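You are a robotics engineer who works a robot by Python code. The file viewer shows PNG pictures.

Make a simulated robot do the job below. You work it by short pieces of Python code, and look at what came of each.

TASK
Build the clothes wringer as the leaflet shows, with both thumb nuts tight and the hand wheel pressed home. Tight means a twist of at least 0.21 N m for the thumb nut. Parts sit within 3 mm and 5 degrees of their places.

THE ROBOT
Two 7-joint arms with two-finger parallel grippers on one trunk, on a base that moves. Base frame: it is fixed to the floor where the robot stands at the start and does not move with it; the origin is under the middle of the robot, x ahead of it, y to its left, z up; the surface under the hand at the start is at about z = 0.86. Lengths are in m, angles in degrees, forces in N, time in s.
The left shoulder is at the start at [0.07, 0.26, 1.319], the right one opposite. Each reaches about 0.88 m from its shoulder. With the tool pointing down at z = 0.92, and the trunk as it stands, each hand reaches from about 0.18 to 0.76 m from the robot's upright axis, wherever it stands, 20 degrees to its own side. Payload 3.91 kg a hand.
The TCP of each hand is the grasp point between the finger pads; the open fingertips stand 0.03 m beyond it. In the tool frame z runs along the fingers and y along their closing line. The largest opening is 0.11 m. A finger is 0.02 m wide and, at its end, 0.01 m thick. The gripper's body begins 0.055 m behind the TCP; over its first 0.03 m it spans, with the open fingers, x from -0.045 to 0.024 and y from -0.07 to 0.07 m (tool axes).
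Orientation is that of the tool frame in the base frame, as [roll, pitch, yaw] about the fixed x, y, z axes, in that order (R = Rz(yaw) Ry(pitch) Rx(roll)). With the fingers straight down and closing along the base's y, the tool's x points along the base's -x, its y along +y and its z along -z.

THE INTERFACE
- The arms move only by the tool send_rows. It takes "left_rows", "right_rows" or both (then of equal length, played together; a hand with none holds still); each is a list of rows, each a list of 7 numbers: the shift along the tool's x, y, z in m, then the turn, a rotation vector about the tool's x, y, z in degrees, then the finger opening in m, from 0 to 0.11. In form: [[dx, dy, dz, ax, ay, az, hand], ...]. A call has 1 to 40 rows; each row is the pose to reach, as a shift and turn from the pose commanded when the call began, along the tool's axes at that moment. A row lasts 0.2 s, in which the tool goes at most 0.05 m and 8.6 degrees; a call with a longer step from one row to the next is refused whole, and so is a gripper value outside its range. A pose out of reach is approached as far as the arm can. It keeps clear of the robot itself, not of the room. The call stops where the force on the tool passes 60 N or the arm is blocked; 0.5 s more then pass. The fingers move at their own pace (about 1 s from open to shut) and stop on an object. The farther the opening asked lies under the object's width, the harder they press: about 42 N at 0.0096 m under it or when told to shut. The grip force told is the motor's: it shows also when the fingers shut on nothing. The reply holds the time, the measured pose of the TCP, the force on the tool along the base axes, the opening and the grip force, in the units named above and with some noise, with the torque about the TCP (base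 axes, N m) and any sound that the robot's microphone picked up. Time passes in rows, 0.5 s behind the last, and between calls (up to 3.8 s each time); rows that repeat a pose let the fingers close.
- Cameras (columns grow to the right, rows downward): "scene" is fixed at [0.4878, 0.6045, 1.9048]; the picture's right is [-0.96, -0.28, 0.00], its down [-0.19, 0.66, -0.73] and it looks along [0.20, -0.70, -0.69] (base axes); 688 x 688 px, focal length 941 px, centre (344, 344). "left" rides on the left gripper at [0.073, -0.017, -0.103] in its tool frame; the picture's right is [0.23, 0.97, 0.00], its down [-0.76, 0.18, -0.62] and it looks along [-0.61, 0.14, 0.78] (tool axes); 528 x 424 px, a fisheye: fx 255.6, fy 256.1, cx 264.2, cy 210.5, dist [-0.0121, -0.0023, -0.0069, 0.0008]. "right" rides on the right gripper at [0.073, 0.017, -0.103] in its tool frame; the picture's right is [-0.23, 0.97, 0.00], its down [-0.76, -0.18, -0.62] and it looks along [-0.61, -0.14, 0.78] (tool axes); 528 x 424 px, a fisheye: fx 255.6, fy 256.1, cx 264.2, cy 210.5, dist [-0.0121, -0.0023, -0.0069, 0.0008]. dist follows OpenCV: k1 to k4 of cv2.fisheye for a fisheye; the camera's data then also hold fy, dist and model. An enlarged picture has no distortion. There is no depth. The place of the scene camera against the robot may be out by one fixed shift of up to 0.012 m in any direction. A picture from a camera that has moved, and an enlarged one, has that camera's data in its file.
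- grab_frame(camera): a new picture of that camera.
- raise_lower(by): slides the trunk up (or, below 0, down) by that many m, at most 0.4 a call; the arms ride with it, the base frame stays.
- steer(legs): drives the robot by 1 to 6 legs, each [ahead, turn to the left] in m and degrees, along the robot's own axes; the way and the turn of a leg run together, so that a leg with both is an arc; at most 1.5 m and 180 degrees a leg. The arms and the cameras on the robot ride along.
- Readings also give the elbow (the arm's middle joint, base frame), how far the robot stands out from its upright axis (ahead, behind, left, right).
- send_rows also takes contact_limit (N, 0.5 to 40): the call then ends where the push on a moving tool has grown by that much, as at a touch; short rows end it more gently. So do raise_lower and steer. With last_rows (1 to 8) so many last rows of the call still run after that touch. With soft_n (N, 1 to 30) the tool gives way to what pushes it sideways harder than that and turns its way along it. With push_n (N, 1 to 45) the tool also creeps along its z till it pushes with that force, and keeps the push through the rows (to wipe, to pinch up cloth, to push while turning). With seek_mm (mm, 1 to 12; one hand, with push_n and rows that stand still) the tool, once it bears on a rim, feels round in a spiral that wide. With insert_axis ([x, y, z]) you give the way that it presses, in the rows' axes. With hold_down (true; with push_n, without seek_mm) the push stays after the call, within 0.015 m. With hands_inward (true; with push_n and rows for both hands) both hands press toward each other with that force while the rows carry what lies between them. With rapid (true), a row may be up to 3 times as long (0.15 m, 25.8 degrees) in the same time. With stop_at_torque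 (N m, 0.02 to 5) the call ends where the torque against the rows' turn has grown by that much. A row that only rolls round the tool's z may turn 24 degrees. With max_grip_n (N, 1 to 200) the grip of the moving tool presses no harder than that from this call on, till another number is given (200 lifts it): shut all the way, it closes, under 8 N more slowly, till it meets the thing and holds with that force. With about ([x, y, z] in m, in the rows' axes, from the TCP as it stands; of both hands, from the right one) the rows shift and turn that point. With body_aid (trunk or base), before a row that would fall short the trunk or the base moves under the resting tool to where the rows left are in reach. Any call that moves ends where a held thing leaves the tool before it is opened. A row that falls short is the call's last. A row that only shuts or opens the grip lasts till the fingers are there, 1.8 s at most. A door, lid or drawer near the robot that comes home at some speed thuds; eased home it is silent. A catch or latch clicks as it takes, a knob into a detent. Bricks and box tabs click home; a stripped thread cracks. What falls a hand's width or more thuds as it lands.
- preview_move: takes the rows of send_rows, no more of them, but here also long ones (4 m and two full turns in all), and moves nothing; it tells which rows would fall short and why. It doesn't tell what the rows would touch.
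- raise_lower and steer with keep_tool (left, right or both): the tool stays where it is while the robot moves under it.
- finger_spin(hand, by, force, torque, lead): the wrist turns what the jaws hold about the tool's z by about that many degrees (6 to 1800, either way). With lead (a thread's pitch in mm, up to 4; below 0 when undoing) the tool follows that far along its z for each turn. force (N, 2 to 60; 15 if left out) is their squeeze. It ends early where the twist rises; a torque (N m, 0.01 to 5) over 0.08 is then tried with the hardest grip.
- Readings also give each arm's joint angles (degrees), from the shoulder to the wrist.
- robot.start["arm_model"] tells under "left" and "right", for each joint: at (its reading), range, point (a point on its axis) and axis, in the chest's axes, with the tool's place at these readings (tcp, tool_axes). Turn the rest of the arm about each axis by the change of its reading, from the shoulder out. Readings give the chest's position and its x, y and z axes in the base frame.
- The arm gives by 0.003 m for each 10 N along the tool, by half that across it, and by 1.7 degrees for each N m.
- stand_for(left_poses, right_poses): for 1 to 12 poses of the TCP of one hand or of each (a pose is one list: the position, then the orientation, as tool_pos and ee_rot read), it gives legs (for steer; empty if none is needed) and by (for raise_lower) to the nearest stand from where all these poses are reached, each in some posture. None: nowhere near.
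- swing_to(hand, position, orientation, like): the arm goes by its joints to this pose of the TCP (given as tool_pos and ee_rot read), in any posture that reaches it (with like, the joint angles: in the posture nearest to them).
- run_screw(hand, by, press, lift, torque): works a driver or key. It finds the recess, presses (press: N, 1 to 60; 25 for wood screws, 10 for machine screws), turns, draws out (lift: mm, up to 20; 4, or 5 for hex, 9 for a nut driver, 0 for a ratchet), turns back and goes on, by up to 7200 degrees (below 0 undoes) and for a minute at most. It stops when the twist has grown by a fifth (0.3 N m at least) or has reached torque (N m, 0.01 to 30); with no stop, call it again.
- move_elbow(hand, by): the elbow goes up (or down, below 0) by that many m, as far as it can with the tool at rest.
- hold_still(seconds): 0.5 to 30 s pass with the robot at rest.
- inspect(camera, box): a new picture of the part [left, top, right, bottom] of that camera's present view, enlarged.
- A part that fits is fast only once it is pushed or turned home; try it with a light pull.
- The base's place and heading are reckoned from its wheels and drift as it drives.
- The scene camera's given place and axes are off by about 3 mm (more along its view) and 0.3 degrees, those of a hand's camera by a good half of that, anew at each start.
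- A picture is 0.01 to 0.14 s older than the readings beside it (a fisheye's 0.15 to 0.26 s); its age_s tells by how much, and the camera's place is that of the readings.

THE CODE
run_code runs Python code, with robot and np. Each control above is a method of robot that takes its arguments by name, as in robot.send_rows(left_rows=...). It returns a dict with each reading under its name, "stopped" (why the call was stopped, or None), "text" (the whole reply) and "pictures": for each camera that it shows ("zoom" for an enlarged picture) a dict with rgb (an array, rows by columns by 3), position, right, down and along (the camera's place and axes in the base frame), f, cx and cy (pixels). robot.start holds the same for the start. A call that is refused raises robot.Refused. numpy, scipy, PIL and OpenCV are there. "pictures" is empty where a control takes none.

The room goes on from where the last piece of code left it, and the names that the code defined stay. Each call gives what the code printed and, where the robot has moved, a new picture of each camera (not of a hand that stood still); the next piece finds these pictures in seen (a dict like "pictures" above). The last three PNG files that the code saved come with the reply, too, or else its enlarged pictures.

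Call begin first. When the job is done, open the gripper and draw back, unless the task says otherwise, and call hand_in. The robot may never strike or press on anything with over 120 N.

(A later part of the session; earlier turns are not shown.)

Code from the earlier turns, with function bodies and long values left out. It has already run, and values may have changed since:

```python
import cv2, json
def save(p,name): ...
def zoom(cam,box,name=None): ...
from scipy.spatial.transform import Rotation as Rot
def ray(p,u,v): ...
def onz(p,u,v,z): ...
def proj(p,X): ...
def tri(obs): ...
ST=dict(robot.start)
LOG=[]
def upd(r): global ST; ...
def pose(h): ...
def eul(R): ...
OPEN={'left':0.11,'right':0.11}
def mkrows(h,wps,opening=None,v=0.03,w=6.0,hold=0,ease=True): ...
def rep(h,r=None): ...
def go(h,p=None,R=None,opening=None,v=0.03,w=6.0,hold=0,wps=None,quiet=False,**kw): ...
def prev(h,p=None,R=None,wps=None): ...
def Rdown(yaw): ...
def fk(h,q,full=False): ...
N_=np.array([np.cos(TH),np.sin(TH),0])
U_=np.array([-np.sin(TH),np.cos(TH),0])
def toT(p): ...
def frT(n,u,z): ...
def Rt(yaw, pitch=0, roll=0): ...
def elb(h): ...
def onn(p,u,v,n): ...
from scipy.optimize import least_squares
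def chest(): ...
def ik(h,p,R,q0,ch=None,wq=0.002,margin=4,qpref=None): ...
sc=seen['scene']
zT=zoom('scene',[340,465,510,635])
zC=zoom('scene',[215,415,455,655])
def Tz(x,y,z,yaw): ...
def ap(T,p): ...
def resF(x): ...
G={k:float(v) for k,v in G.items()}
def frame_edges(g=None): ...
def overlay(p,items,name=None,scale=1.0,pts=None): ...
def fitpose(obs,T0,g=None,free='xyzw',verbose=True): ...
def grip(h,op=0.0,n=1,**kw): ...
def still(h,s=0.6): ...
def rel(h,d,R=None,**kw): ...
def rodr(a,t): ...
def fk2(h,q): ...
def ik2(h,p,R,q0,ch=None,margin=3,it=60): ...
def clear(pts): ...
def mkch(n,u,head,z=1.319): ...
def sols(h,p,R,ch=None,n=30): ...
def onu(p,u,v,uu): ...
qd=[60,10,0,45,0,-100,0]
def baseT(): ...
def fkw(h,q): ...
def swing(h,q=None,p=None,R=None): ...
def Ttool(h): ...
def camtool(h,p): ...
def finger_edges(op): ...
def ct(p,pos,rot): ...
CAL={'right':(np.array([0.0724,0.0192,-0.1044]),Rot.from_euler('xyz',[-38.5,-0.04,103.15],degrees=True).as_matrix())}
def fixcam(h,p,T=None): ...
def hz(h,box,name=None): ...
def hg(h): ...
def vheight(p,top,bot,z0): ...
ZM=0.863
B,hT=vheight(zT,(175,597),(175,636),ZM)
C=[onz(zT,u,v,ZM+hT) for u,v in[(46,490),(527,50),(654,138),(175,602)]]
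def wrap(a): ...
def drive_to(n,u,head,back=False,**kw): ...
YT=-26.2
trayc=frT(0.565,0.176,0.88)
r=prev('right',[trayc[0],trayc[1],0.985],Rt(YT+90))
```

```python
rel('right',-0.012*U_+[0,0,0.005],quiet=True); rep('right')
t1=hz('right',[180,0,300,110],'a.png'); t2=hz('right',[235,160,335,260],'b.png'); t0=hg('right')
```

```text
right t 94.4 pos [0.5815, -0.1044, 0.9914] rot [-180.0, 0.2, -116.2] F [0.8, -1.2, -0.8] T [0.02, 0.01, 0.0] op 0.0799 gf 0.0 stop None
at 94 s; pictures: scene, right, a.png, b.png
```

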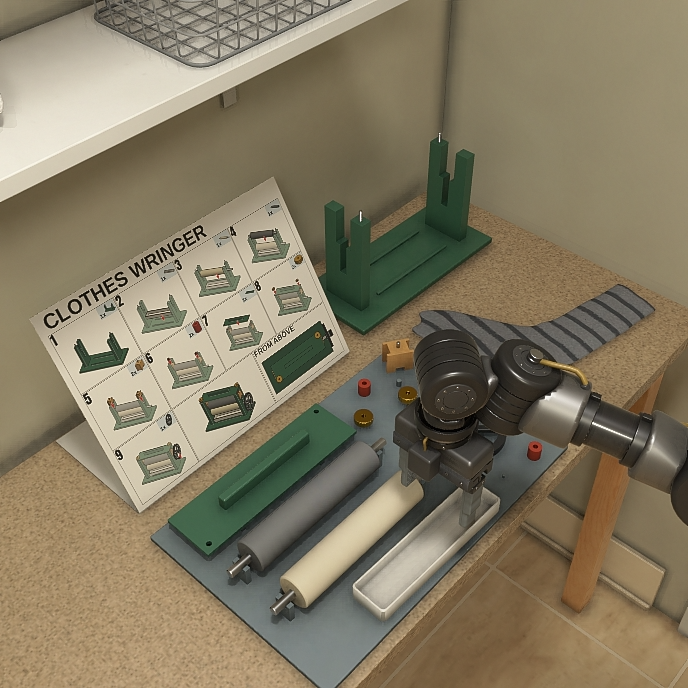

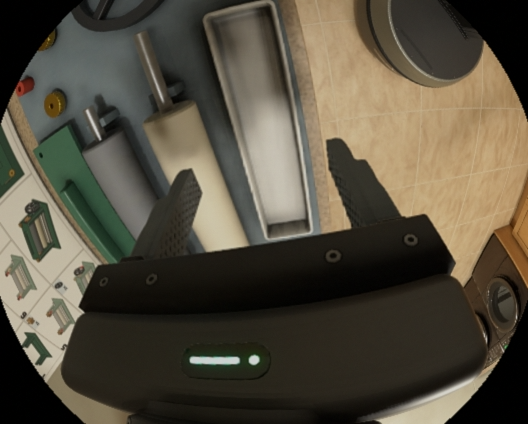

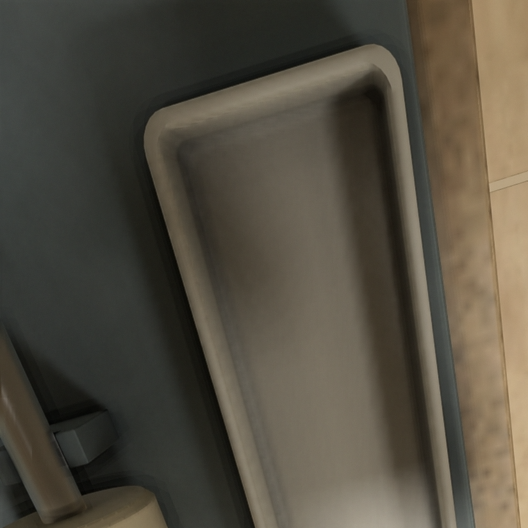

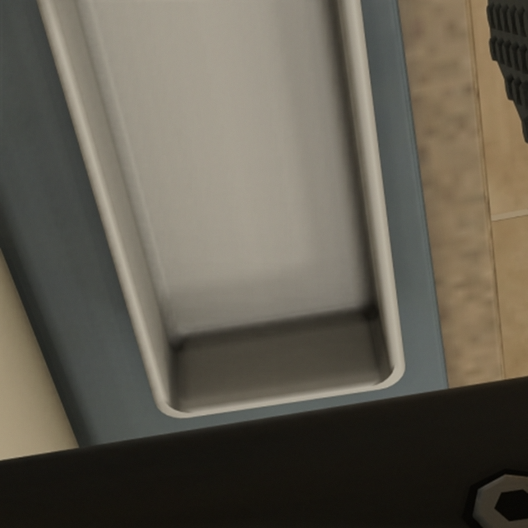

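```python
SCL=0.130/((G['xi']+G['xo'])/2); print(SCL)
G=dict(xi=.120,xo=.140,yo=.040,yw=.016,yn=.0065,zb=.012,zt=.185,zs=.125,z0=.0716,L=.173,W=.076,zst=.2033,ys=.028,xr=.0907,yr=.0313,zr=.016)
def linedist(p,T,a,b,u,v):
    o,d=ray(p,u,v); A=ap(T,a)-o;B=ap(T,b)-o; n=np.cross(A,B);n/=np.linalg.norm(n); return float(n@d)*p['f']
def fitlines(lines,T0,free='xyzw',pts=(),g=None,verbose=True):
    def mk(x):
        d=dict(zip(free,x)); T=T0.copy()
        T[:3,3]+=[d.get('x',0),d.get('y',0),d.get('z',0)]
        T[:3,:3]=Rot.from_rotvec([d.get('r',0),d.get('p',0),d.get('w',0)]).as_matrix()@T0[:3,:3]; return T
    def f(x):
        T=mk(x); r=[linedist(p,T,a,b,u,v) for p,(a,b),uv in lines for u,v in uv]
        for p,e,u,v in pts: r+=list(proj(p,ap(T,eval(e,{},g or G) if isinstance(e,str) else e))-[u,v])
        return np.array(r)
    s=least_squares(f,np.zeros(len(free)),x_scale=0.01); T=mk(s.x)
    if verbose: print('pose',T[:3,3],np.round(eul(T[:3,:3]),2),'T',toT(T[:3,3]),'res',s.fun.round(1))
    return T
TL,TW,THt=0.118,0.027,0.022
zz=THt-0.0006
eR=((TL,-TW,zz),(TL,TW,zz)); eL=((-TL,-TW,zz),(-TL,TW,zz)); eB=((-TL,TW,zz),(TL,TW,zz)); eF=((-TL,-TW,zz),(TL,-TW,zz))
Ttray=fitlines([(t1,eR,[(170,106),(360,45)]),(t1,eB,[(146,150),(254,526)]),(t1,eF,[(402,85),(453,526)]),(t2,eL,[(195,418),(375,394)]),(t2,eB,[(39,2),(156,402)]),(t2,eF,[(362,2),(406,365)])],Tz(trayc[0],trayc[1],.86,-117))
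def box_edges(x0,x1,y0,y1,z0,z1):
    c=[(x0,y0),(x1,y0),(x1,y1),(x0,y1)];E=[]
    for i in range(4):
        a,b=c[i],c[(i+1)%4]; E+=[(a+(z0,),b+(z0,)),(a+(z1,),b+(z1,)),(a+(z0,),a+(z1,))]
    return E
trayE=box_edges(-TL,TL,-TW,TW,0,THt)
overlay(t1,[(Ttray,trayE,(255,255,0))],'a.png');overlay(t2,[(Ttray,trayE,(255,255,0))],'b.png');
```

```text
0.9937792662328431
pose [ 0.5838 -0.0911  0.8708] [   0.      0.   -117.32] T [0.5641 0.1761 0.8708] res [-0.9 -0.2  0.3 -2.   1.  -2.3  2.  -0.9 -0.6 -1.4  2.4  1.2]
at 94 s; pictures: a.png, b.png
```

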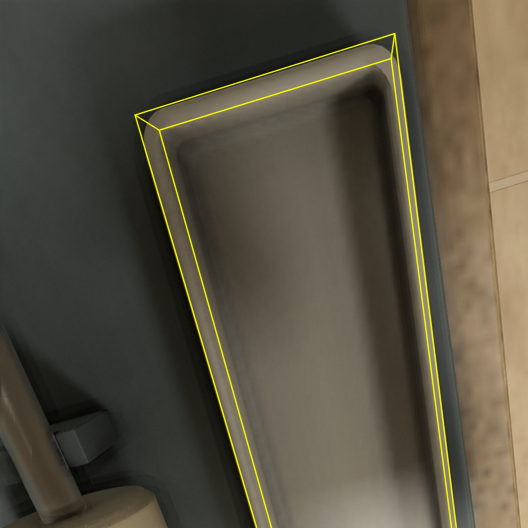

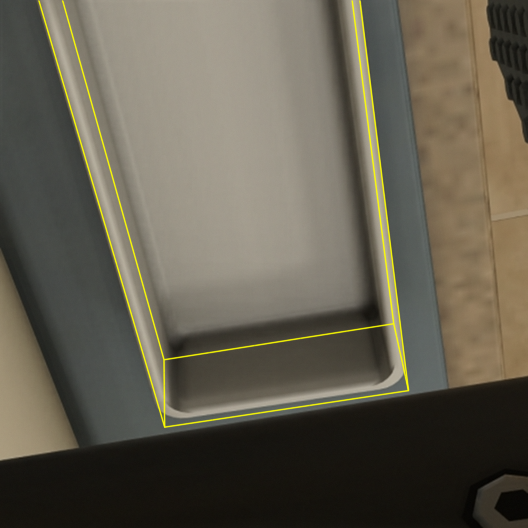

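```python
SOFF=np.array([0.002,0.019,-0.001])
def fixs(p):
    q=dict(p); q['position']=p['position']+SOFF; return q
To=np.eye(4);To[:3,:3]=Rot.from_euler('xyz',[-179.9,29.9,170.2],degrees=True).as_matrix();To[:3,3]=[0.5485,-0.4701,1.1522]
im=overlay(fixs(sc),[(To,finger_edges(0.11)+box_edges(-.045,.024,-.07,.07,-.085,-.055)+[((.073,.017,-.103),(.1,.017,-.103)),((.1,.017,-.103),(.1,.017,-.15))],(255,255,0))],scale=4)
save(im[60*4:260*4,480*4:680*4],'c.png')
rel('right',-0.06*N_,quiet=True); rep('right')
t3=hz('right',[115,10,235,130],'a.png'); t4=hz('right',[180,160,280,260],'b.png')
overlay(t3,[(Ttray,trayE,(255,255,0))],'a.png');overlay(t4,[(Ttray,trayE,(255,255,0))],'b.png');
```

```text
right t 95.3 pos [0.5265, -0.0771, 0.9894] rot [-180.0, 0.0, -116.1] F [1.0, 0.4, -0.4] T [0.02, 0.01, -0.01] op 0.0799 gf 0.1 stop None
at 95 s; pictures: scene, right, c.png, a.png, b.png
```

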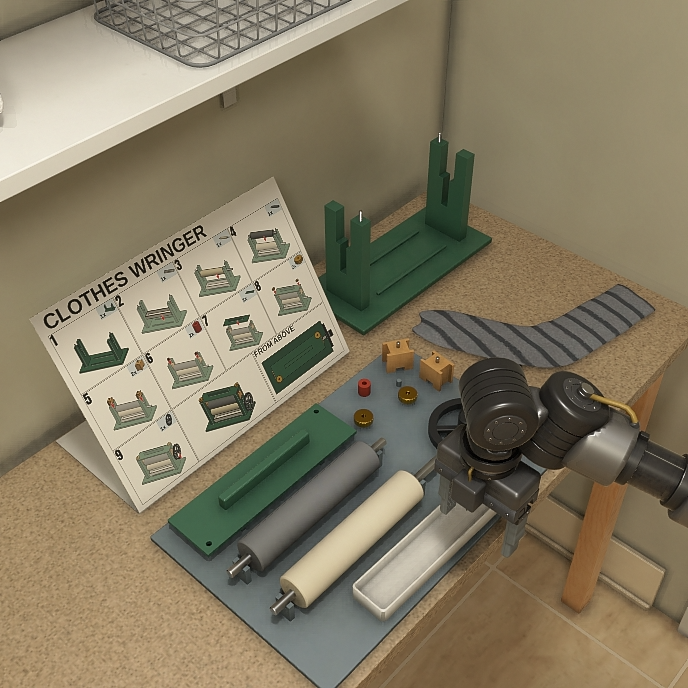

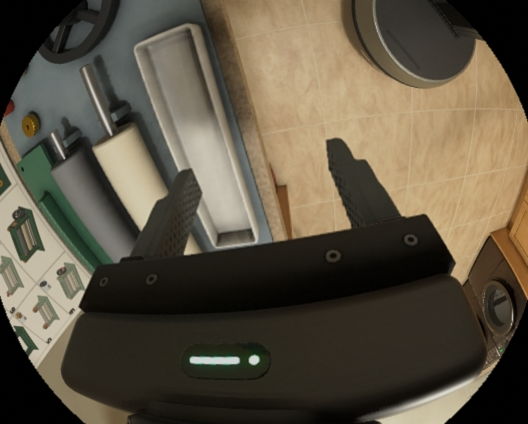

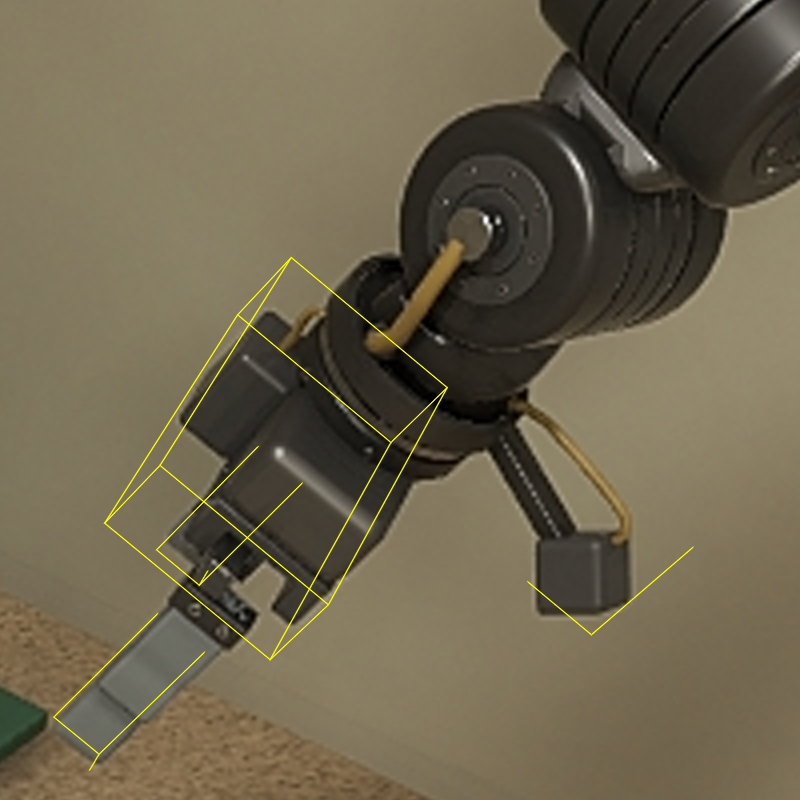

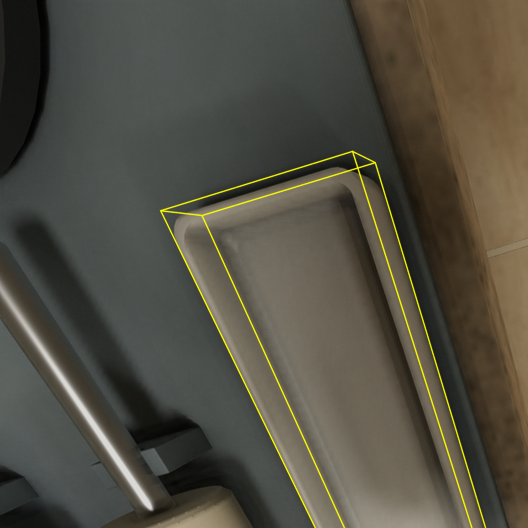

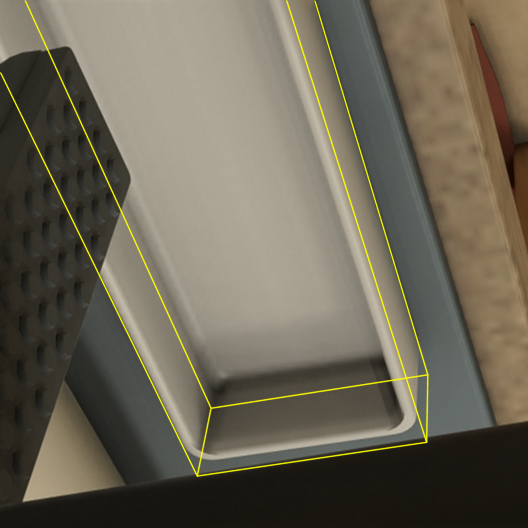

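```python
def fixcam(h,p,T=None):
    T=Ttool(h) if T is None else T; pc,Rc=CAL[h]; q=dict(p); R=T[:3,:3]@Rc
    q['pos0']=p['position'];q['R0']=np.array([p['right'],p['down'],p['along']]).T
    q['position']=ap(T,pc);q['right'],q['down'],q['along']=R.T; q['T']=T; return q
still('right')
t5=hz('right',[115,10,235,130]); t6=hz('right',[180,160,280,260]); t7=hg('right')
print(t5['pos0'],t5['position'],t3['position'],t1['position'])
print([(k,t5[k],t3[k]) for k in('f','cx','cy')], t5['R0'], t6['R0'],t7['R0'])
print(np.abs(t5['rgb'].astype(float)-t3['rgb']).mean())
overlay(t7,[(Ttray,trayE,(255,255,0))],'a.png',scale=2);overlay(t0,[(Ttray,trayE,(255,255,0))],'b.png',scale=2);
```

```text
right t 95.9 pos [0.5263, -0.077, 0.9897] rot [180.0, 0.0, -116.3] F [0.0, -1.0, -0.5] T [0.01, -0.02, 0.01] op 0.0799 gf 0.0 stop None
[ 0.4778 -0.1339  1.0948] [ 0.477  -0.1334  1.0941] [ 0.4774 -0.1337  1.0938] [ 0.5321 -0.1612  1.0955]
[('f', 578.3, 578.3), ('cx', 565.4, 565.4), ('cy', 716.8, 716.8)] [[-0.7737  0.495   0.3953]
 [ 0.6335  0.605   0.4823]
 [-0.0004  0.6236 -0.7817]] [[-0.7737  0.495   0.3953]
 [ 0.6335  0.605   0.4823]
 [-0.0004  0.6236 -0.7817]] [[-0.7737  0.495   0.3953]
 [ 0.6335  0.605   0.4823]
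 [-0.0004  0.6236 -0.7817]]
5.073069712274258
at 96 s; pictures: scene, a.png, b.png
```

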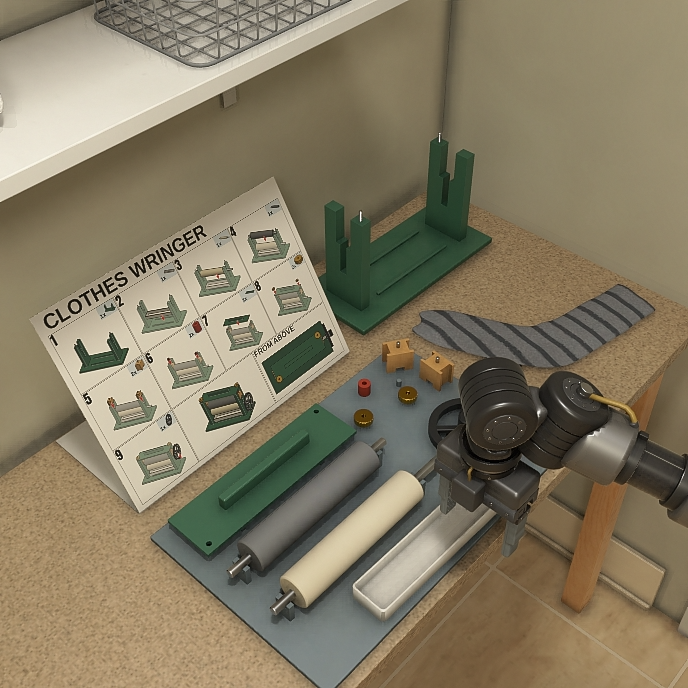

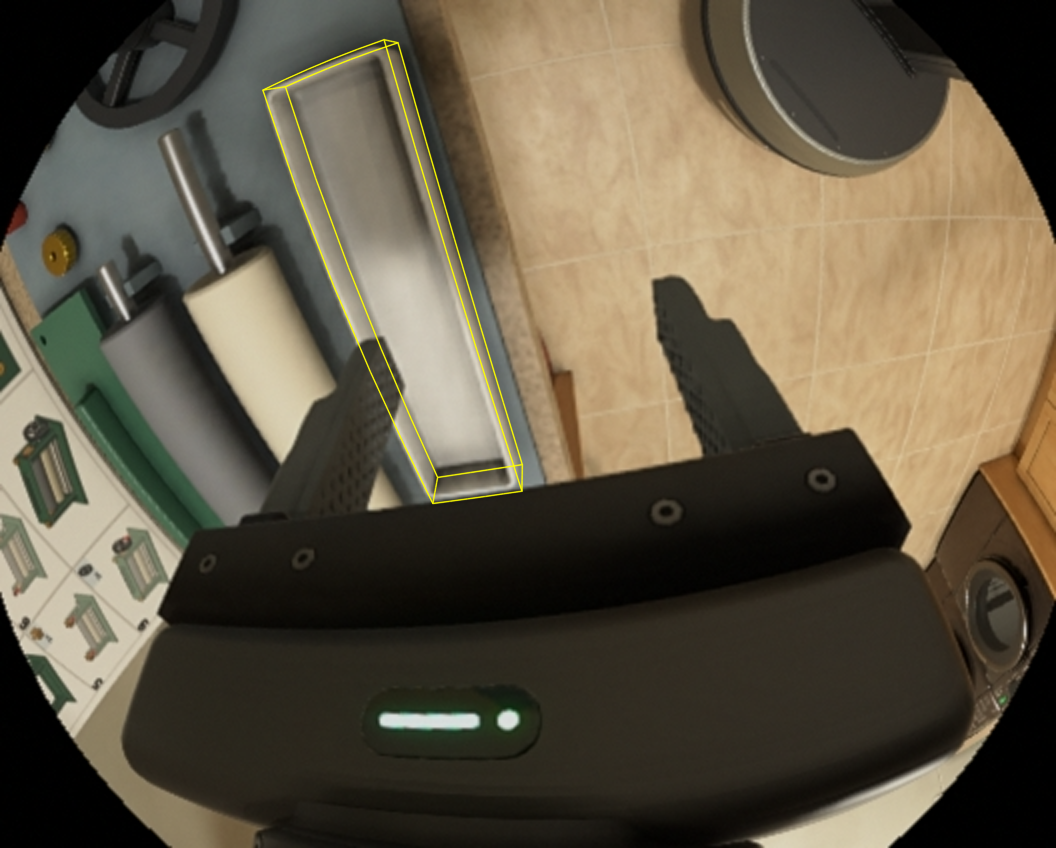

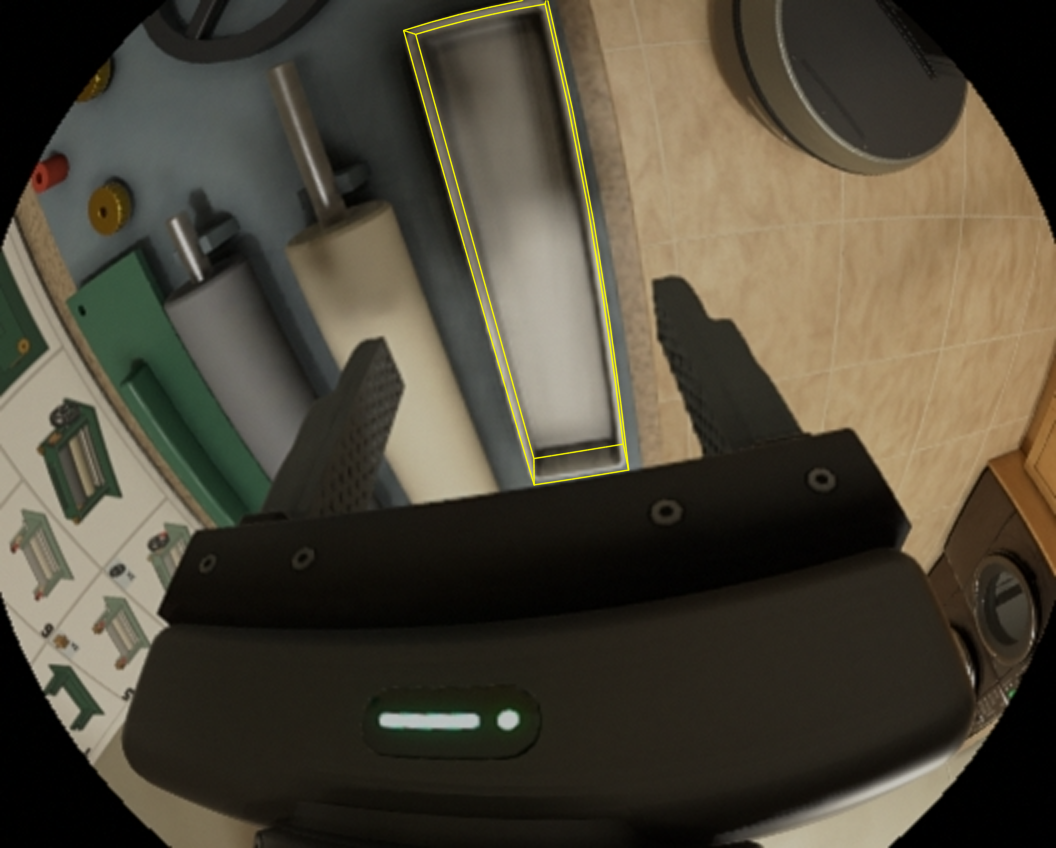

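```python
from scipy.ndimage import map_coordinates,gaussian_filter
def rest(s=0.6): upd(robot.hold_still(seconds=s))
def findedge(p,T,a,b,r=8,n=12,t0=0.1,t1=0.9,minval=1.0,pol=0,mask=None):
    if 'sm' not in p: p['sm']=gaussian_filter(p['rgb'].astype(float),(1.0,1.0,0))
    im=p['sm'];H,W=im.shape[:2]; out=[]
    for t in np.linspace(t0,t1,n):
        P=ap(T,np.array(a)*(1-t)+np.array(b)*t)
        if (P-p['position'])@p['along']<0.02: continue
        c=proj(p,P); d=proj(p,ap(T,np.array(a)*(1-t-.01)+np.array(b)*(t+.01)))-c; d/=np.linalg.norm(d); nn=np.array([-d[1],d[0]])
        if not(r+3<c[0]<W-r-3 and r+3<c[1]<H-r-3): continue
        if mask is not None and mask(p,P): continue
        s=np.arange(-r,r+.01,.25); prof=0
        for k in(-2,-1,0,1,2):
            xy=c+s[:,None]*nn+k*d
            prof=prof+np.stack([map_coordinates(im[...,ch],[xy[:,1],xy[:,0]],order=1) for ch in range(3)],1)/5
        gr=np.gradient(prof,.25,axis=0); g=np.linalg.norm(gr,axis=1) if pol==0 else pol*gr.sum(1)/1.7
        g=gaussian_filter(g,2); i=int(np.argmax(g))
        if g[i]<minval or i in(0,len(s)-1): continue
        out.append(tuple(c+s[i]*nn))
    return out
def showfit(p,T,E,lines,name,scale=1.0):
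    im=overlay(p,[(T,E,(255,255,0))],scale=scale)
    for q,_,uv in lines:
        if q is p:
            for u,v in uv: cv2.circle(im,(int(round(u*scale)),int(round(v*scale))),2,(255,0,0),-1)
    save(im,name)
go('right',[0.5838-0.012*U_[0],-0.0911-0.012*U_[1],0.99],Rt(-27.3+90),opening=0.064); rest()
t1=hz('right',[180,0,300,110]); t2=hz('right',[235,160,335,260]); rep('right')
T0=Ttray.copy();T0[2,3]=0.865
overlay(t1,[(T0,trayE,(255,255,0))],'a.png');overlay(t2,[(T0,trayE,(255,255,0))],'b.png');
```

```text
right t 97.4 pos [0.5807, -0.1044, 0.9901] rot [-180.0, -0.1, -116.9] F [-0.1, 0.1, 1.0] T [0.03, -0.02, -0.02] op 0.0638 gf 0.0 stop None
   >> right joints allow a turn about the tool's z of: [0.0, -160.0]
right t 98.0 pos [0.5807, -0.1044, 0.99] rot [179.9, -0.1, -116.9] F [0.1, 0.7, -0.2] T [-0.02, 0.01, 0.01] op 0.0638 gf 0.0 stop None
at 98 s; pictures: scene, right, a.png, b.png
```

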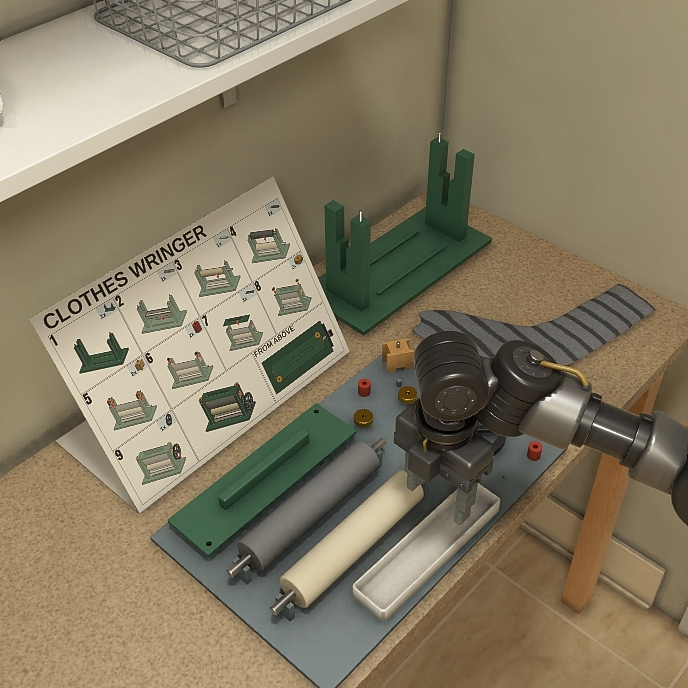

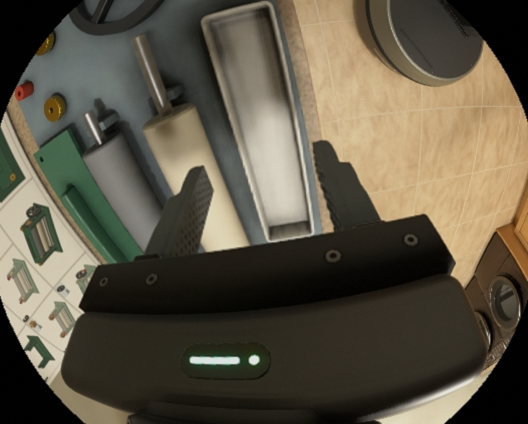

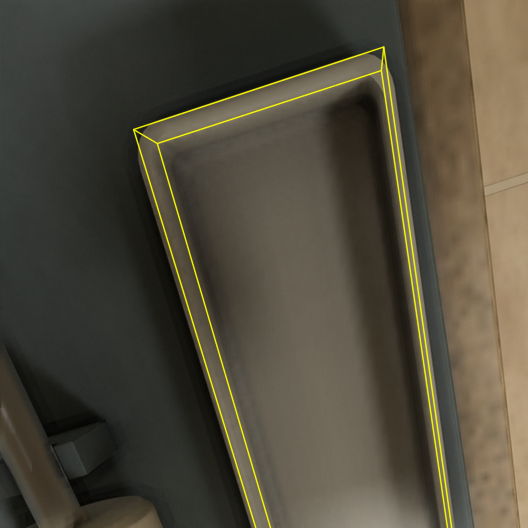

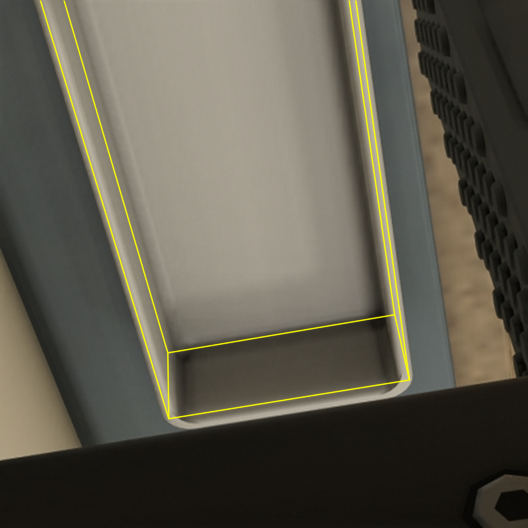

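```python
def polof(p,T,a,b,inside,bright=True):
    m=(np.array(a)+np.array(b))/2; c=proj(p,ap(T,m)); d=proj(p,ap(T,m+0.01*(np.array(b)-np.array(a))))-c; nn=np.array([-d[1],d[0]])
    s=np.sign(nn@(proj(p,ap(T,m+0.05*(np.array(inside)-m)))-c)); return s if bright else -s
def traylines(ps,T,r=12,which=None):
    Ls=[]
    for p,es in ps:
        for e in es:
            uv=findedge(p,T,*e,r=r,n=10 if e in(eR,eL) else 30,t0=.15 if e in(eR,eL) else .04,t1=.85 if e in(eR,eL) else .96,pol=polof(p,T,*e,(0,0,zz)))
            if uv: Ls.append((p,e,uv))
    return Ls
Ls=traylines([(t1,[eR,eB,eF]),(t2,[eL,eB,eF])],T0,14); T1=fitlines(Ls,T0)
showfit(t1,T1,trayE,Ls,'a.png');showfit(t2,T1,trayE,Ls,'b.png')
T0[2,3]=.864
L2=traylines([(t5,[eR,eB]),(t6,[eL])],T0,14); T2=fitlines(L2,T0)
```

```text
pose [ 0.5839 -0.09    0.8727] [   0.      0.   -117.29] T [0.5636 0.177  0.8727] res [-0.   0.  -0.1  0.   0.   0.   0.   0.1 -0.1 -0.  -0.6 -0.4 -0.3 -0.2 -0.3 -0.4 -0.5 -0.4 -0.4 -0.3  0.1  0.   0.2  0.3  0.3  0.4  0.3  0.4  0.5
  0.6  0.7  0.9  0.5  0.6  0.2  0.1  0.2  0.1  0.2  0.  -0.1  0.  -0.1  0.  -0.6 -0.4 -0.4 -0.3 -0.3 -0.2 -0.2 -0.1 -0.1  0.  -0.1]
pose [ 0.5863 -0.0913  0.8674] [   0.      0.   -117.44] T [0.5664 0.1769 0.8674] res [-0.1 -0.   0.   0.  -0.   0.1  0.1  0.   0.  -0.   0.  -0.   0.1  0.1  0.1  0.1 -0.1 -0.1 -0.1 -0.1 -0.3 -0.1 -0.1  0.1  0.2  0.2]
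at 98 s; pictures: a.png, b.png
```

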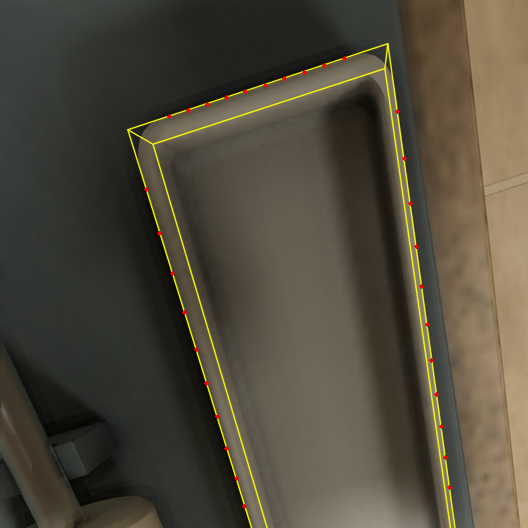

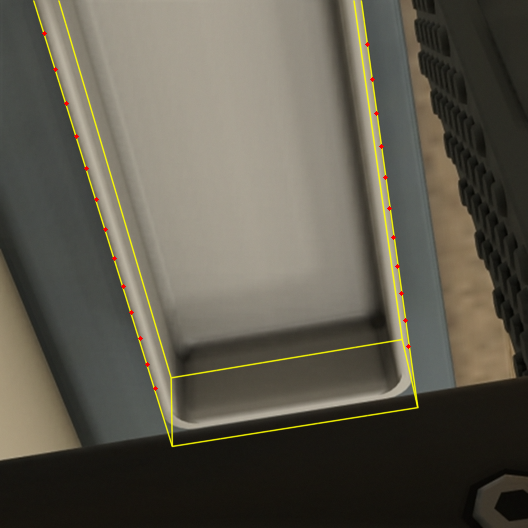

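```python
pc=frT(0.5638,0.177,0); Rg=Rt(-27.3+90)
go('right',[pc[0],pc[1],0.94],Rg,v=0.02,quiet=True); rest(); rep('right')
go('right',[pc[0],pc[1],0.905],Rg,v=0.006,contact_limit=5); rest(); rep('right')
t8=hz('right',[150,60,380,260],'a.png')
```

```text
right t 99.7 pos [0.5835, -0.0865, 0.9427] rot [-180.0, 0.1, -117.4] F [0.1, 1.2, -0.2] T [-0.01, 0.01, 0.0] op 0.0638 gf 0.0 stop None
right t 101.6 pos [0.5843, -0.0915, 0.9027] rot [179.9, 0.0, -117.6] F [-0.1, -0.3, -0.4] T [-0.01, 0.02, -0.05] op 0.0638 gf 0.0 stop None
   >> right joints allow a turn about the tool's z of: [360.0, -260.0]
right t 102.2 pos [0.5843, -0.0915, 0.9029] rot [180.0, 0.0, -117.5] F [0.6, 1.0, 0.2] T [0.0, 0.06, -0.01] op 0.0638 gf 0.1 stop None
at 102 s; pictures: scene, right, a.png
```

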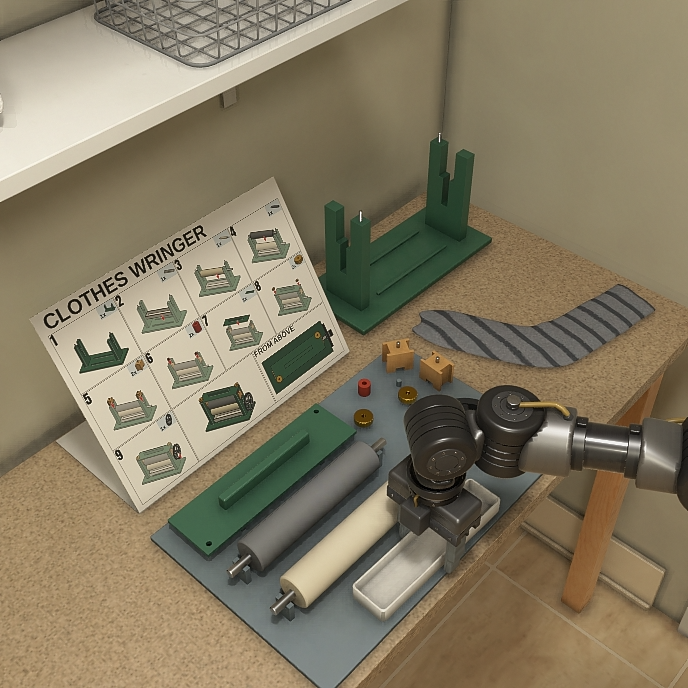

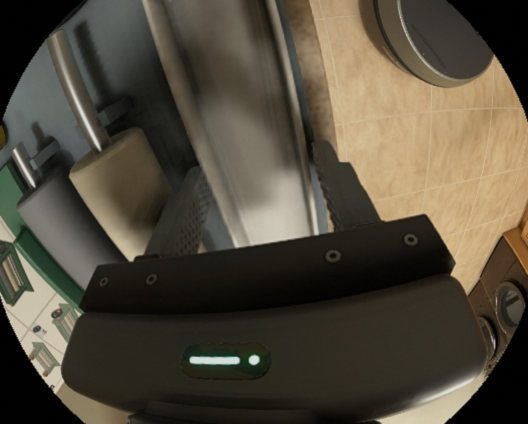

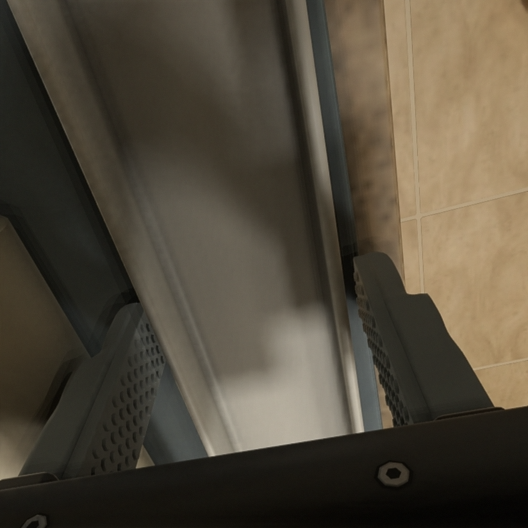

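```python
TW=0.0277
eR=((TL,-TW,zz),(TL,TW,zz)); eL=((-TL,-TW,zz),(-TL,TW,zz)); eB=((-TL,TW,zz),(TL,TW,zz)); eF=((-TL,-TW,zz),(TL,-TW,zz)); trayE=box_edges(-TL,TL,-TW,TW,0,THt)
T0=Tz(pc[0],pc[1],0.867,-117.3)
Ls=[(t8,e,findedge(t8,T0,*e,r=14,n=12,t0=.56,t1=.75,pol=polof(t8,T0,*e,(0,0,zz)))) for e in(eB,eF)]
T3=fitlines(Ls,T0,free='xzw'); showfit(t8,T3,trayE,Ls,'a.png')
print(np.linalg.inv(Ttool('right'))@T3)
zs1=zoom('scene',[380,500,500,620],'b.png')
```

```text
pose [ 0.5846 -0.0901  0.8699] [   0.      0.   -116.97] T [0.5643 0.1773 0.8699] res [ 2.2  2.6 -0.8 -0.8 -0.6 -0.6 -0.6 -0.4 -0.4 -0.2 -0.2  0.1 -0.7 -0.6 -0.5 -0.3 -0.2 -0.1  0.1  0.2  0.3  0.5  0.6  0.5]
[[ 1.     -0.0093 -0.     -0.0014]
 [-0.0093 -1.      0.      0.0004]
 [-0.     -0.     -1.      0.033 ]
 [ 0.      0.      0.      1.    ]]
at 102 s; pictures: a.png, b.png
```

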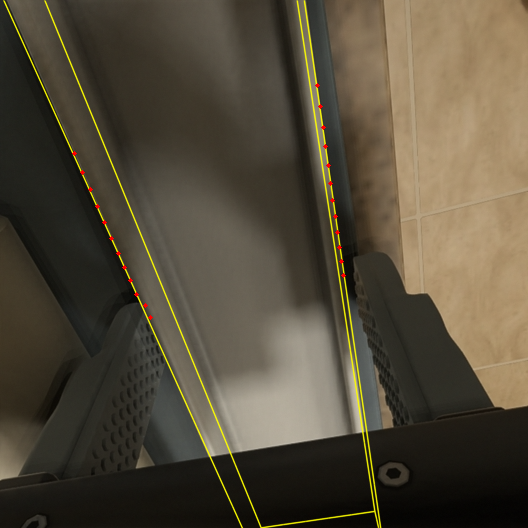

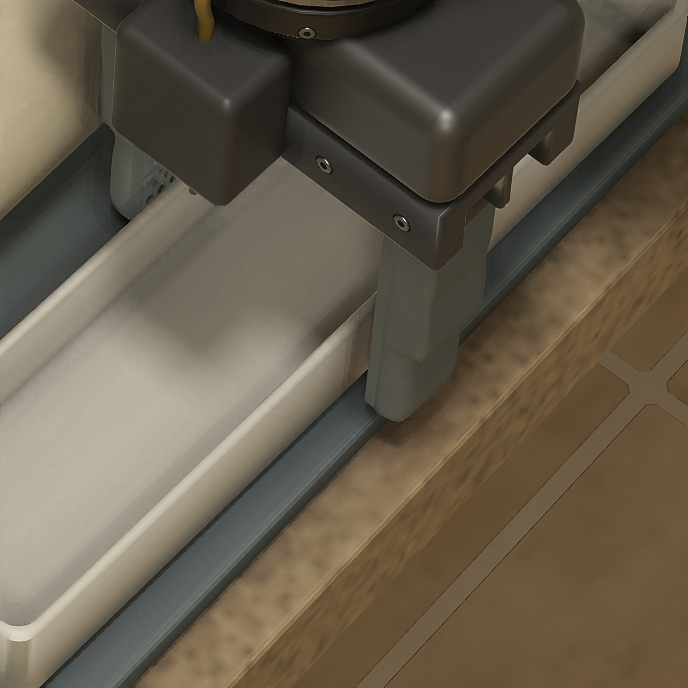

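```python
def fine(h,p,R=None,tol=0.0005,n=3,**kw):
    for i in range(n):
        p0,R0=pose(h); e=np.asarray(p)-p0; a=0 if R is None else np.degrees(Rot.from_matrix(R0.T@R).magnitude())
        if np.linalg.norm(e)<tol and a<0.25: break
        r=go(h,p,R,v=0.004,w=2,hold=2,quiet=True,**kw)
        if r['stopped']: break
    rep(h); print('   err mm',((np.asarray(p)-pose(h)[0])*1000).round(1))
fine('right',[0.5845,-0.0903,0.907],Rt(-27.2+90))
grip('right',0.0,3,max_grip_n=20); rest(); rep('right')
Tpick=Ttool('right')
t8=hz('right',[150,0,380,260])
rel('right',[0,0,0.04],v=0.01); rest(); rep('right')
zs1=zoom('scene',[340,460,510,630],'b.png')
```

```text
right t 104.5 pos [0.5841, -0.0885, 0.9051] rot [179.9, -0.1, -117.0] F [0.3, -0.8, 0.4] T [0.02, 0.0, 0.01] op 0.0638 gf 0.1 stop None
   err mm [ 0.4 -1.8  1.9]
right t 106.1 pos [0.5848, -0.0893, 0.9069] rot [179.9, -0.2, -117.0] F [0.4, 0.2, 1.3] T [-0.07, 0.08, -0.03] op 0.0532 gf 20.4 stop None
   >> right joints allow a turn about the tool's z of: [360.0, -260.0]
right t 106.7 pos [0.5847, -0.0893, 0.907] rot [179.9, -0.2, -117.0] F [0.2, 0.3, 0.6] T [-0.1, 0.09, -0.07] op 0.0532 gf 20.1 stop None
right t 108.0 pos [0.5842, -0.0913, 0.9471] rot [179.8, -0.2, -117.0] F [-0.9, -0.5, 0.1] T [0.03, -0.01, 0.02] op 0.0532 gf 20.5 stop None
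   >> right joints allow a turn about the tool's z of: [20.0, -180.0]
right t 108.6 pos [0.5842, -0.091, 0.9472] rot [179.8, -0.2, -117.0] F [0.4, -0.2, -2.3] T [-0.01, 0.0, 0.0] op 0.0532 gf 20.1 stop None
at 109 s; pictures: scene, right, b.png
```

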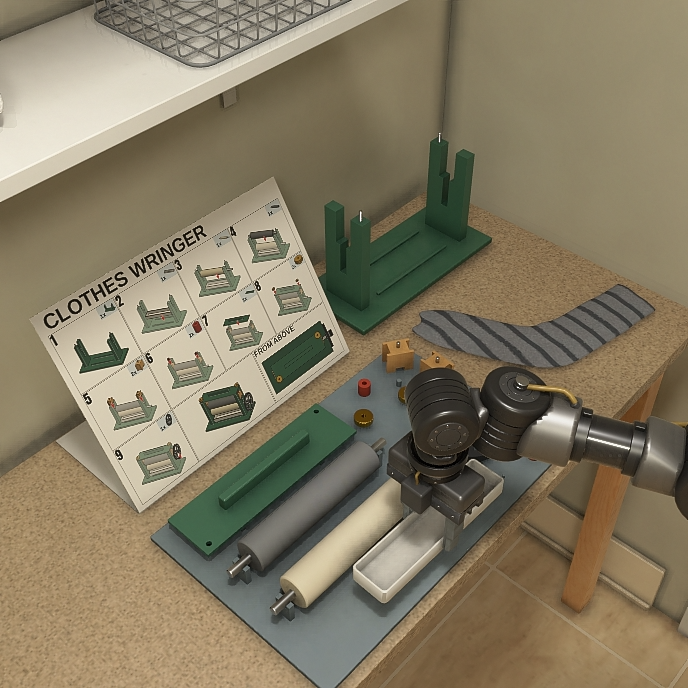

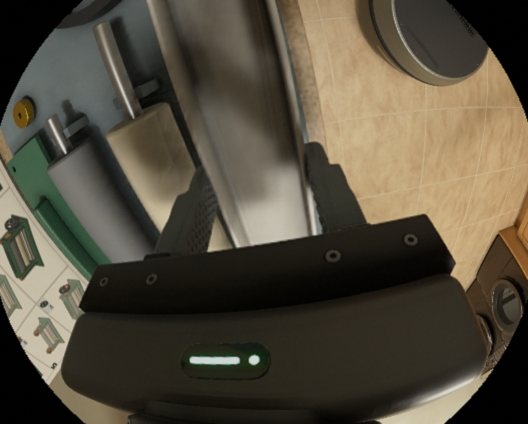

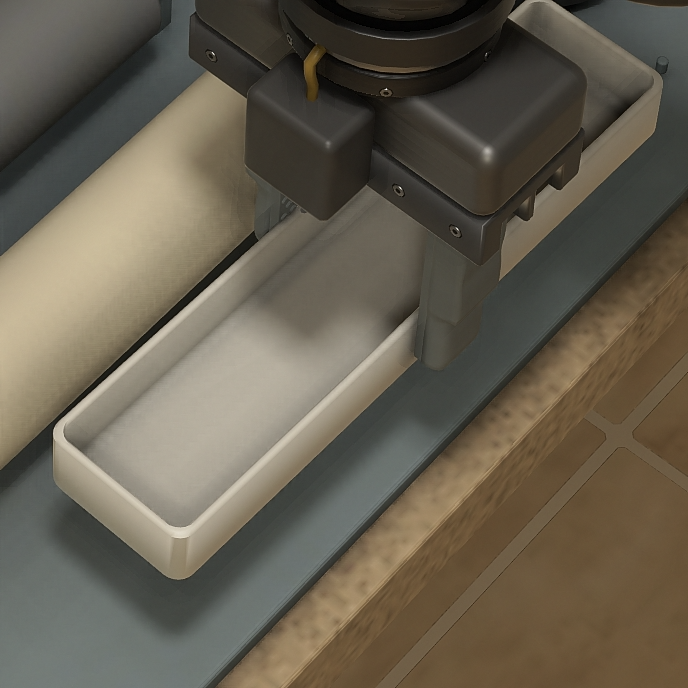

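```python
for l in LOG[-9:]: print(l['time_s'],l['right_tool_pos'],l['right_joint angles'])
rel('right',[0,0,0.03],v=0.01,quiet=True); rest()
p0=pose('right')[0]; cum=np.zeros(3)
for d in([0,0,.001],[0,0,.001],[0,0,-.001],[0,0,-.001],[0,0,-.001],[0,0,-.001],[0,0,.002],[0,.001,0],[0,.001,0],[0,-.001,0],[0,-.001,0],[0,-.001,0],[0,.001,0]):
    rel('right',d,quiet=True); a=pose('right')[0]-p0; rest(1.0); cum+=d; print(cum*1000,(a*1000).round(1),((pose('right')[0]-p0)*1000).round(1),ST['chest position'])
```

```text
101.6 [0.5843, -0.0915, 0.9027] [30.8, 6.2, 12.3, 60.9, -24.6, -92.5, -37.9]
102.2 [0.5843, -0.0915, 0.9029] [30.8, 6.2, 12.4, 61.0, -24.6, -92.6, -37.9]
103.1 [0.5832, -0.0891, 0.9076] [30.7, 5.9, 12.6, 62.0, -25.0, -93.5, -38.1]
103.8 [0.5849, -0.0908, 0.9061] [31.0, 6.1, 12.5, 61.3, -24.7, -93.1, -37.9]
104.5 [0.5841, -0.0885, 0.9051] [31.0, 6.1, 12.4, 61.3, -24.9, -93.1, -38.1]
106.1 [0.5848, -0.0893, 0.9069] [31.0, 6.0, 12.5, 61.5, -25.0, -93.3, -38.1]
106.7 [0.5847, -0.0893, 0.907] [31.0, 6.0, 12.5, 61.5, -25.0, -93.3, -38.1]
108.0 [0.5842, -0.0913, 0.9471] [31.4, 4.1, 16.1, 68.6, -26.5, -101.2, -39.1]
108.6 [0.5842, -0.091, 0.9472] [31.4, 4.1, 16.1, 68.7, -26.5, -101.2, -39.1]
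[0. 0. 1.] [-0.3 -2.5  0.7] [-0.2 -2.1  0.7] [-0.0718, 0.1064, 1.4178]
[0. 0. 2.] [-0.2 -2.1  0.8] [ 1.7 -0.9  2.4] [-0.0718, 0.1064, 1.4178]
[0. 0. 1.] [ 0.7 -0.8  1.8] [ 0.7 -0.8  1.7] [-0.0718, 0.1064, 1.4178]
[0. 0. 0.] [ 0.5 -0.3  1.1] [ 0.6 -0.4  1.2] [-0.0718, 0.1064, 1.4178]
[ 0.  0. -1.] [ 1.2 -0.5 -0.3] [ 1.4 -0.5 -0.2] [-0.0718, 0.1064, 1.4178]
[ 0.  0. -2.] [ 1.4 -0.5 -0.2] [ 1.3 -0.4 -0.2] [-0.0718, 0.1064, 1.4178]
[0. 0. 0.] [ 1.1 -0.7  1.1] [ 1.1 -0.8  1. ] [-0.0718, 0.1064, 1.4178]
[0. 1. 0.] [ 1.3 -0.8  1.5] [ 1.3 -0.7  1.6] [-0.0718, 0.1064, 1.4178]
[0. 2. 0.] [0.2 0.4 0.5] [0.1 0.4 0.4] [-0.0718, 0.1064, 1.4178]
[0. 1. 0.] [ 0.  -0.6  0.5] [ 0.1 -0.5  0.3] [-0.0718, 0.1064, 1.4178]
[0. 0. 0.] [ 1.3 -1.8  0.8] [ 1.5 -1.9  0.4] [-0.0718, 0.1064, 1.4178]
[ 0. -1.  0.] [ 1.5 -1.9  0.4] [ 1.5 -1.8  0.3] [-0.0718, 0.1064, 1.4178]
[0. 0. 0.] [ 1.  -0.1 -0.7] [ 1.1 -0.1 -0.6] [-0.0718, 0.1064, 1.4178]
at 130 s; pictures: scene, right
```

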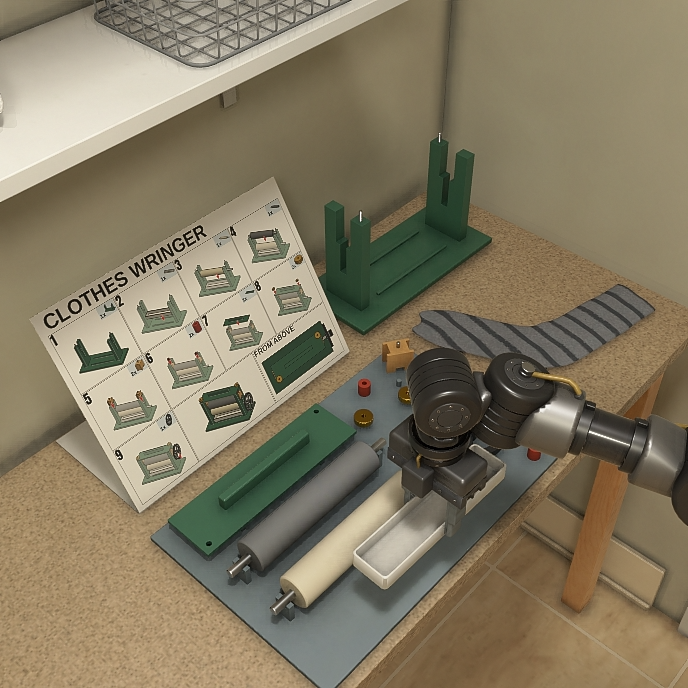

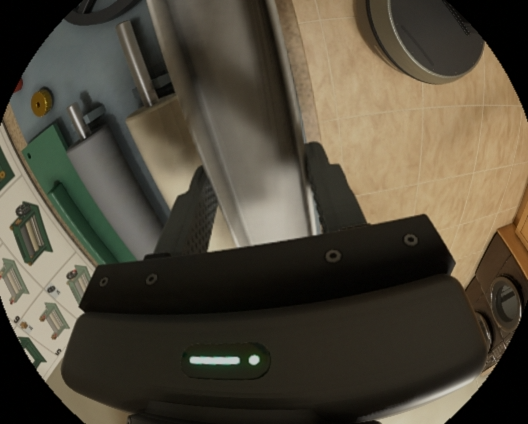

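```python
CMD={}
def sync(h=None):
    for k in([h] if h else['left','right']): CMD[k]=pose(k)
def mkrows(h,wps,opening=None,v=0.03,w=6.0,hold=0,ret=False):
    p0,R0=CMD[h]; op=OPEN[h] if opening is None else opening
    rows=[]; pa,Ra=p0,R0
    for (pb,Rb) in wps:
        pb=pa if pb is None else np.asarray(pb,float); Rb=Ra if Rb is None else Rb
        rv=Rot.from_matrix(Ra.T@Rb).as_rotvec()
        n=max(1,int(np.ceil(max(np.linalg.norm(pb-pa)/v,np.degrees(np.linalg.norm(rv))/w)-1e-6)))
        for i in range(1,n+1):
            s=i/n; p=pa+(pb-pa)*s; R=Ra@Rot.from_rotvec(rv*s).as_matrix()
            rows.append(list(R0.T@(p-p0))+list(np.degrees(Rot.from_matrix(R0.T@R).as_rotvec()))+[op])
        pa,Ra=pb,Rb
    rows+= [rows[-1]]*hold
    rows=[[float(x) for x in r] for r in rows]
    return (rows,(pa,Ra)) if ret else rows
def go(h,p=None,R=None,opening=None,v=0.03,w=6.0,hold=0,wps=None,quiet=False,**kw):
    if opening is not None: OPEN[h]=opening
    rows,end=mkrows(h,wps or [(p,R)],None,v,w,hold,True)
    assert len(rows)<=40,len(rows)
    r=upd(robot.send_rows(**{h+'_rows':rows},**kw))
    bad=r['stopped'] or 'out of reach' in r['text'] or any(k in kw for k in('push_n','soft_n','body_aid'))
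    if bad: sync(h)
    else: CMD[h]=end
    if not quiet or r['stopped'] or 'out of reach' in r['text']: rep(h,r)
    return r
def rel(h,d,R=None,**kw): return go(h,CMD[h][0]+np.asarray(d,float),R,**kw)
def err(h):
    e=(pose(h)[0]-CMD[h][0])*1000; print('   meas-cmd mm',e.round(1),'deg',np.degrees(Rot.from_matrix(pose(h)[1]@CMD[h][1].T).as_rotvec()).round(2))
def steer(legs,**kw):
    r=upd(robot.steer(legs=[[float(a),float(b)] for a,b in legs],**kw)); rest(0.5); sync(); print(baseT(),r['stopped'],ST['stands out']); return r
def lift(by,**kw):
    r=upd(robot.raise_lower(by=float(by),**kw)); rest(0.5); sync(); print('chest',ST['chest position'],r['stopped']); return r
_swing=swing
def swing(*a,**k):
    r=_swing(*a,**k); rest(0.5); sync(); return r
sync()
rel('right',[0,0,0.012],quiet=True)
steer([[0,YT-ST['robot x, y, heading'][2]]])
print(toT(pose('right')[0]))
b,hd=baseT()
tgt=frT(b[0]+0.52,-0.252,0.975)
r=prev('right',tgt,Rt(-27.5+90))
if 'every row' in r['text']: go('right',tgt,Rt(-27.5+90),v=0.02); elb('right'); err('right')
```

```text
(array([-0.1135,  0.0616]), -26.6) None [0.647, 0.284, 0.561, 0.415]
[ 0.475  -0.2886  0.9881]
every row is in reach
right t 135.7 pos [0.2524, -0.4064, 0.9764] rot [-180.0, 0.1, -117.4] F [0.8, -0.5, -0.6] T [-0.01, -0.01, -0.01] op 0.0532 gf 20.0 stop None
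   >> right joints allow a turn about the tool's z of: [40.0, -90.0]
right elbowT [ 0.1286 -0.1722  1.0809] q [22.8, -5.9, 24.4, 92.1, -35.0, -115.2, -77.6]
   meas-cmd mm [-1.1 -0.8  1.4] deg [ 0.09 -0.05  0.1 ]
at 136 s; pictures: scene, right, left
```

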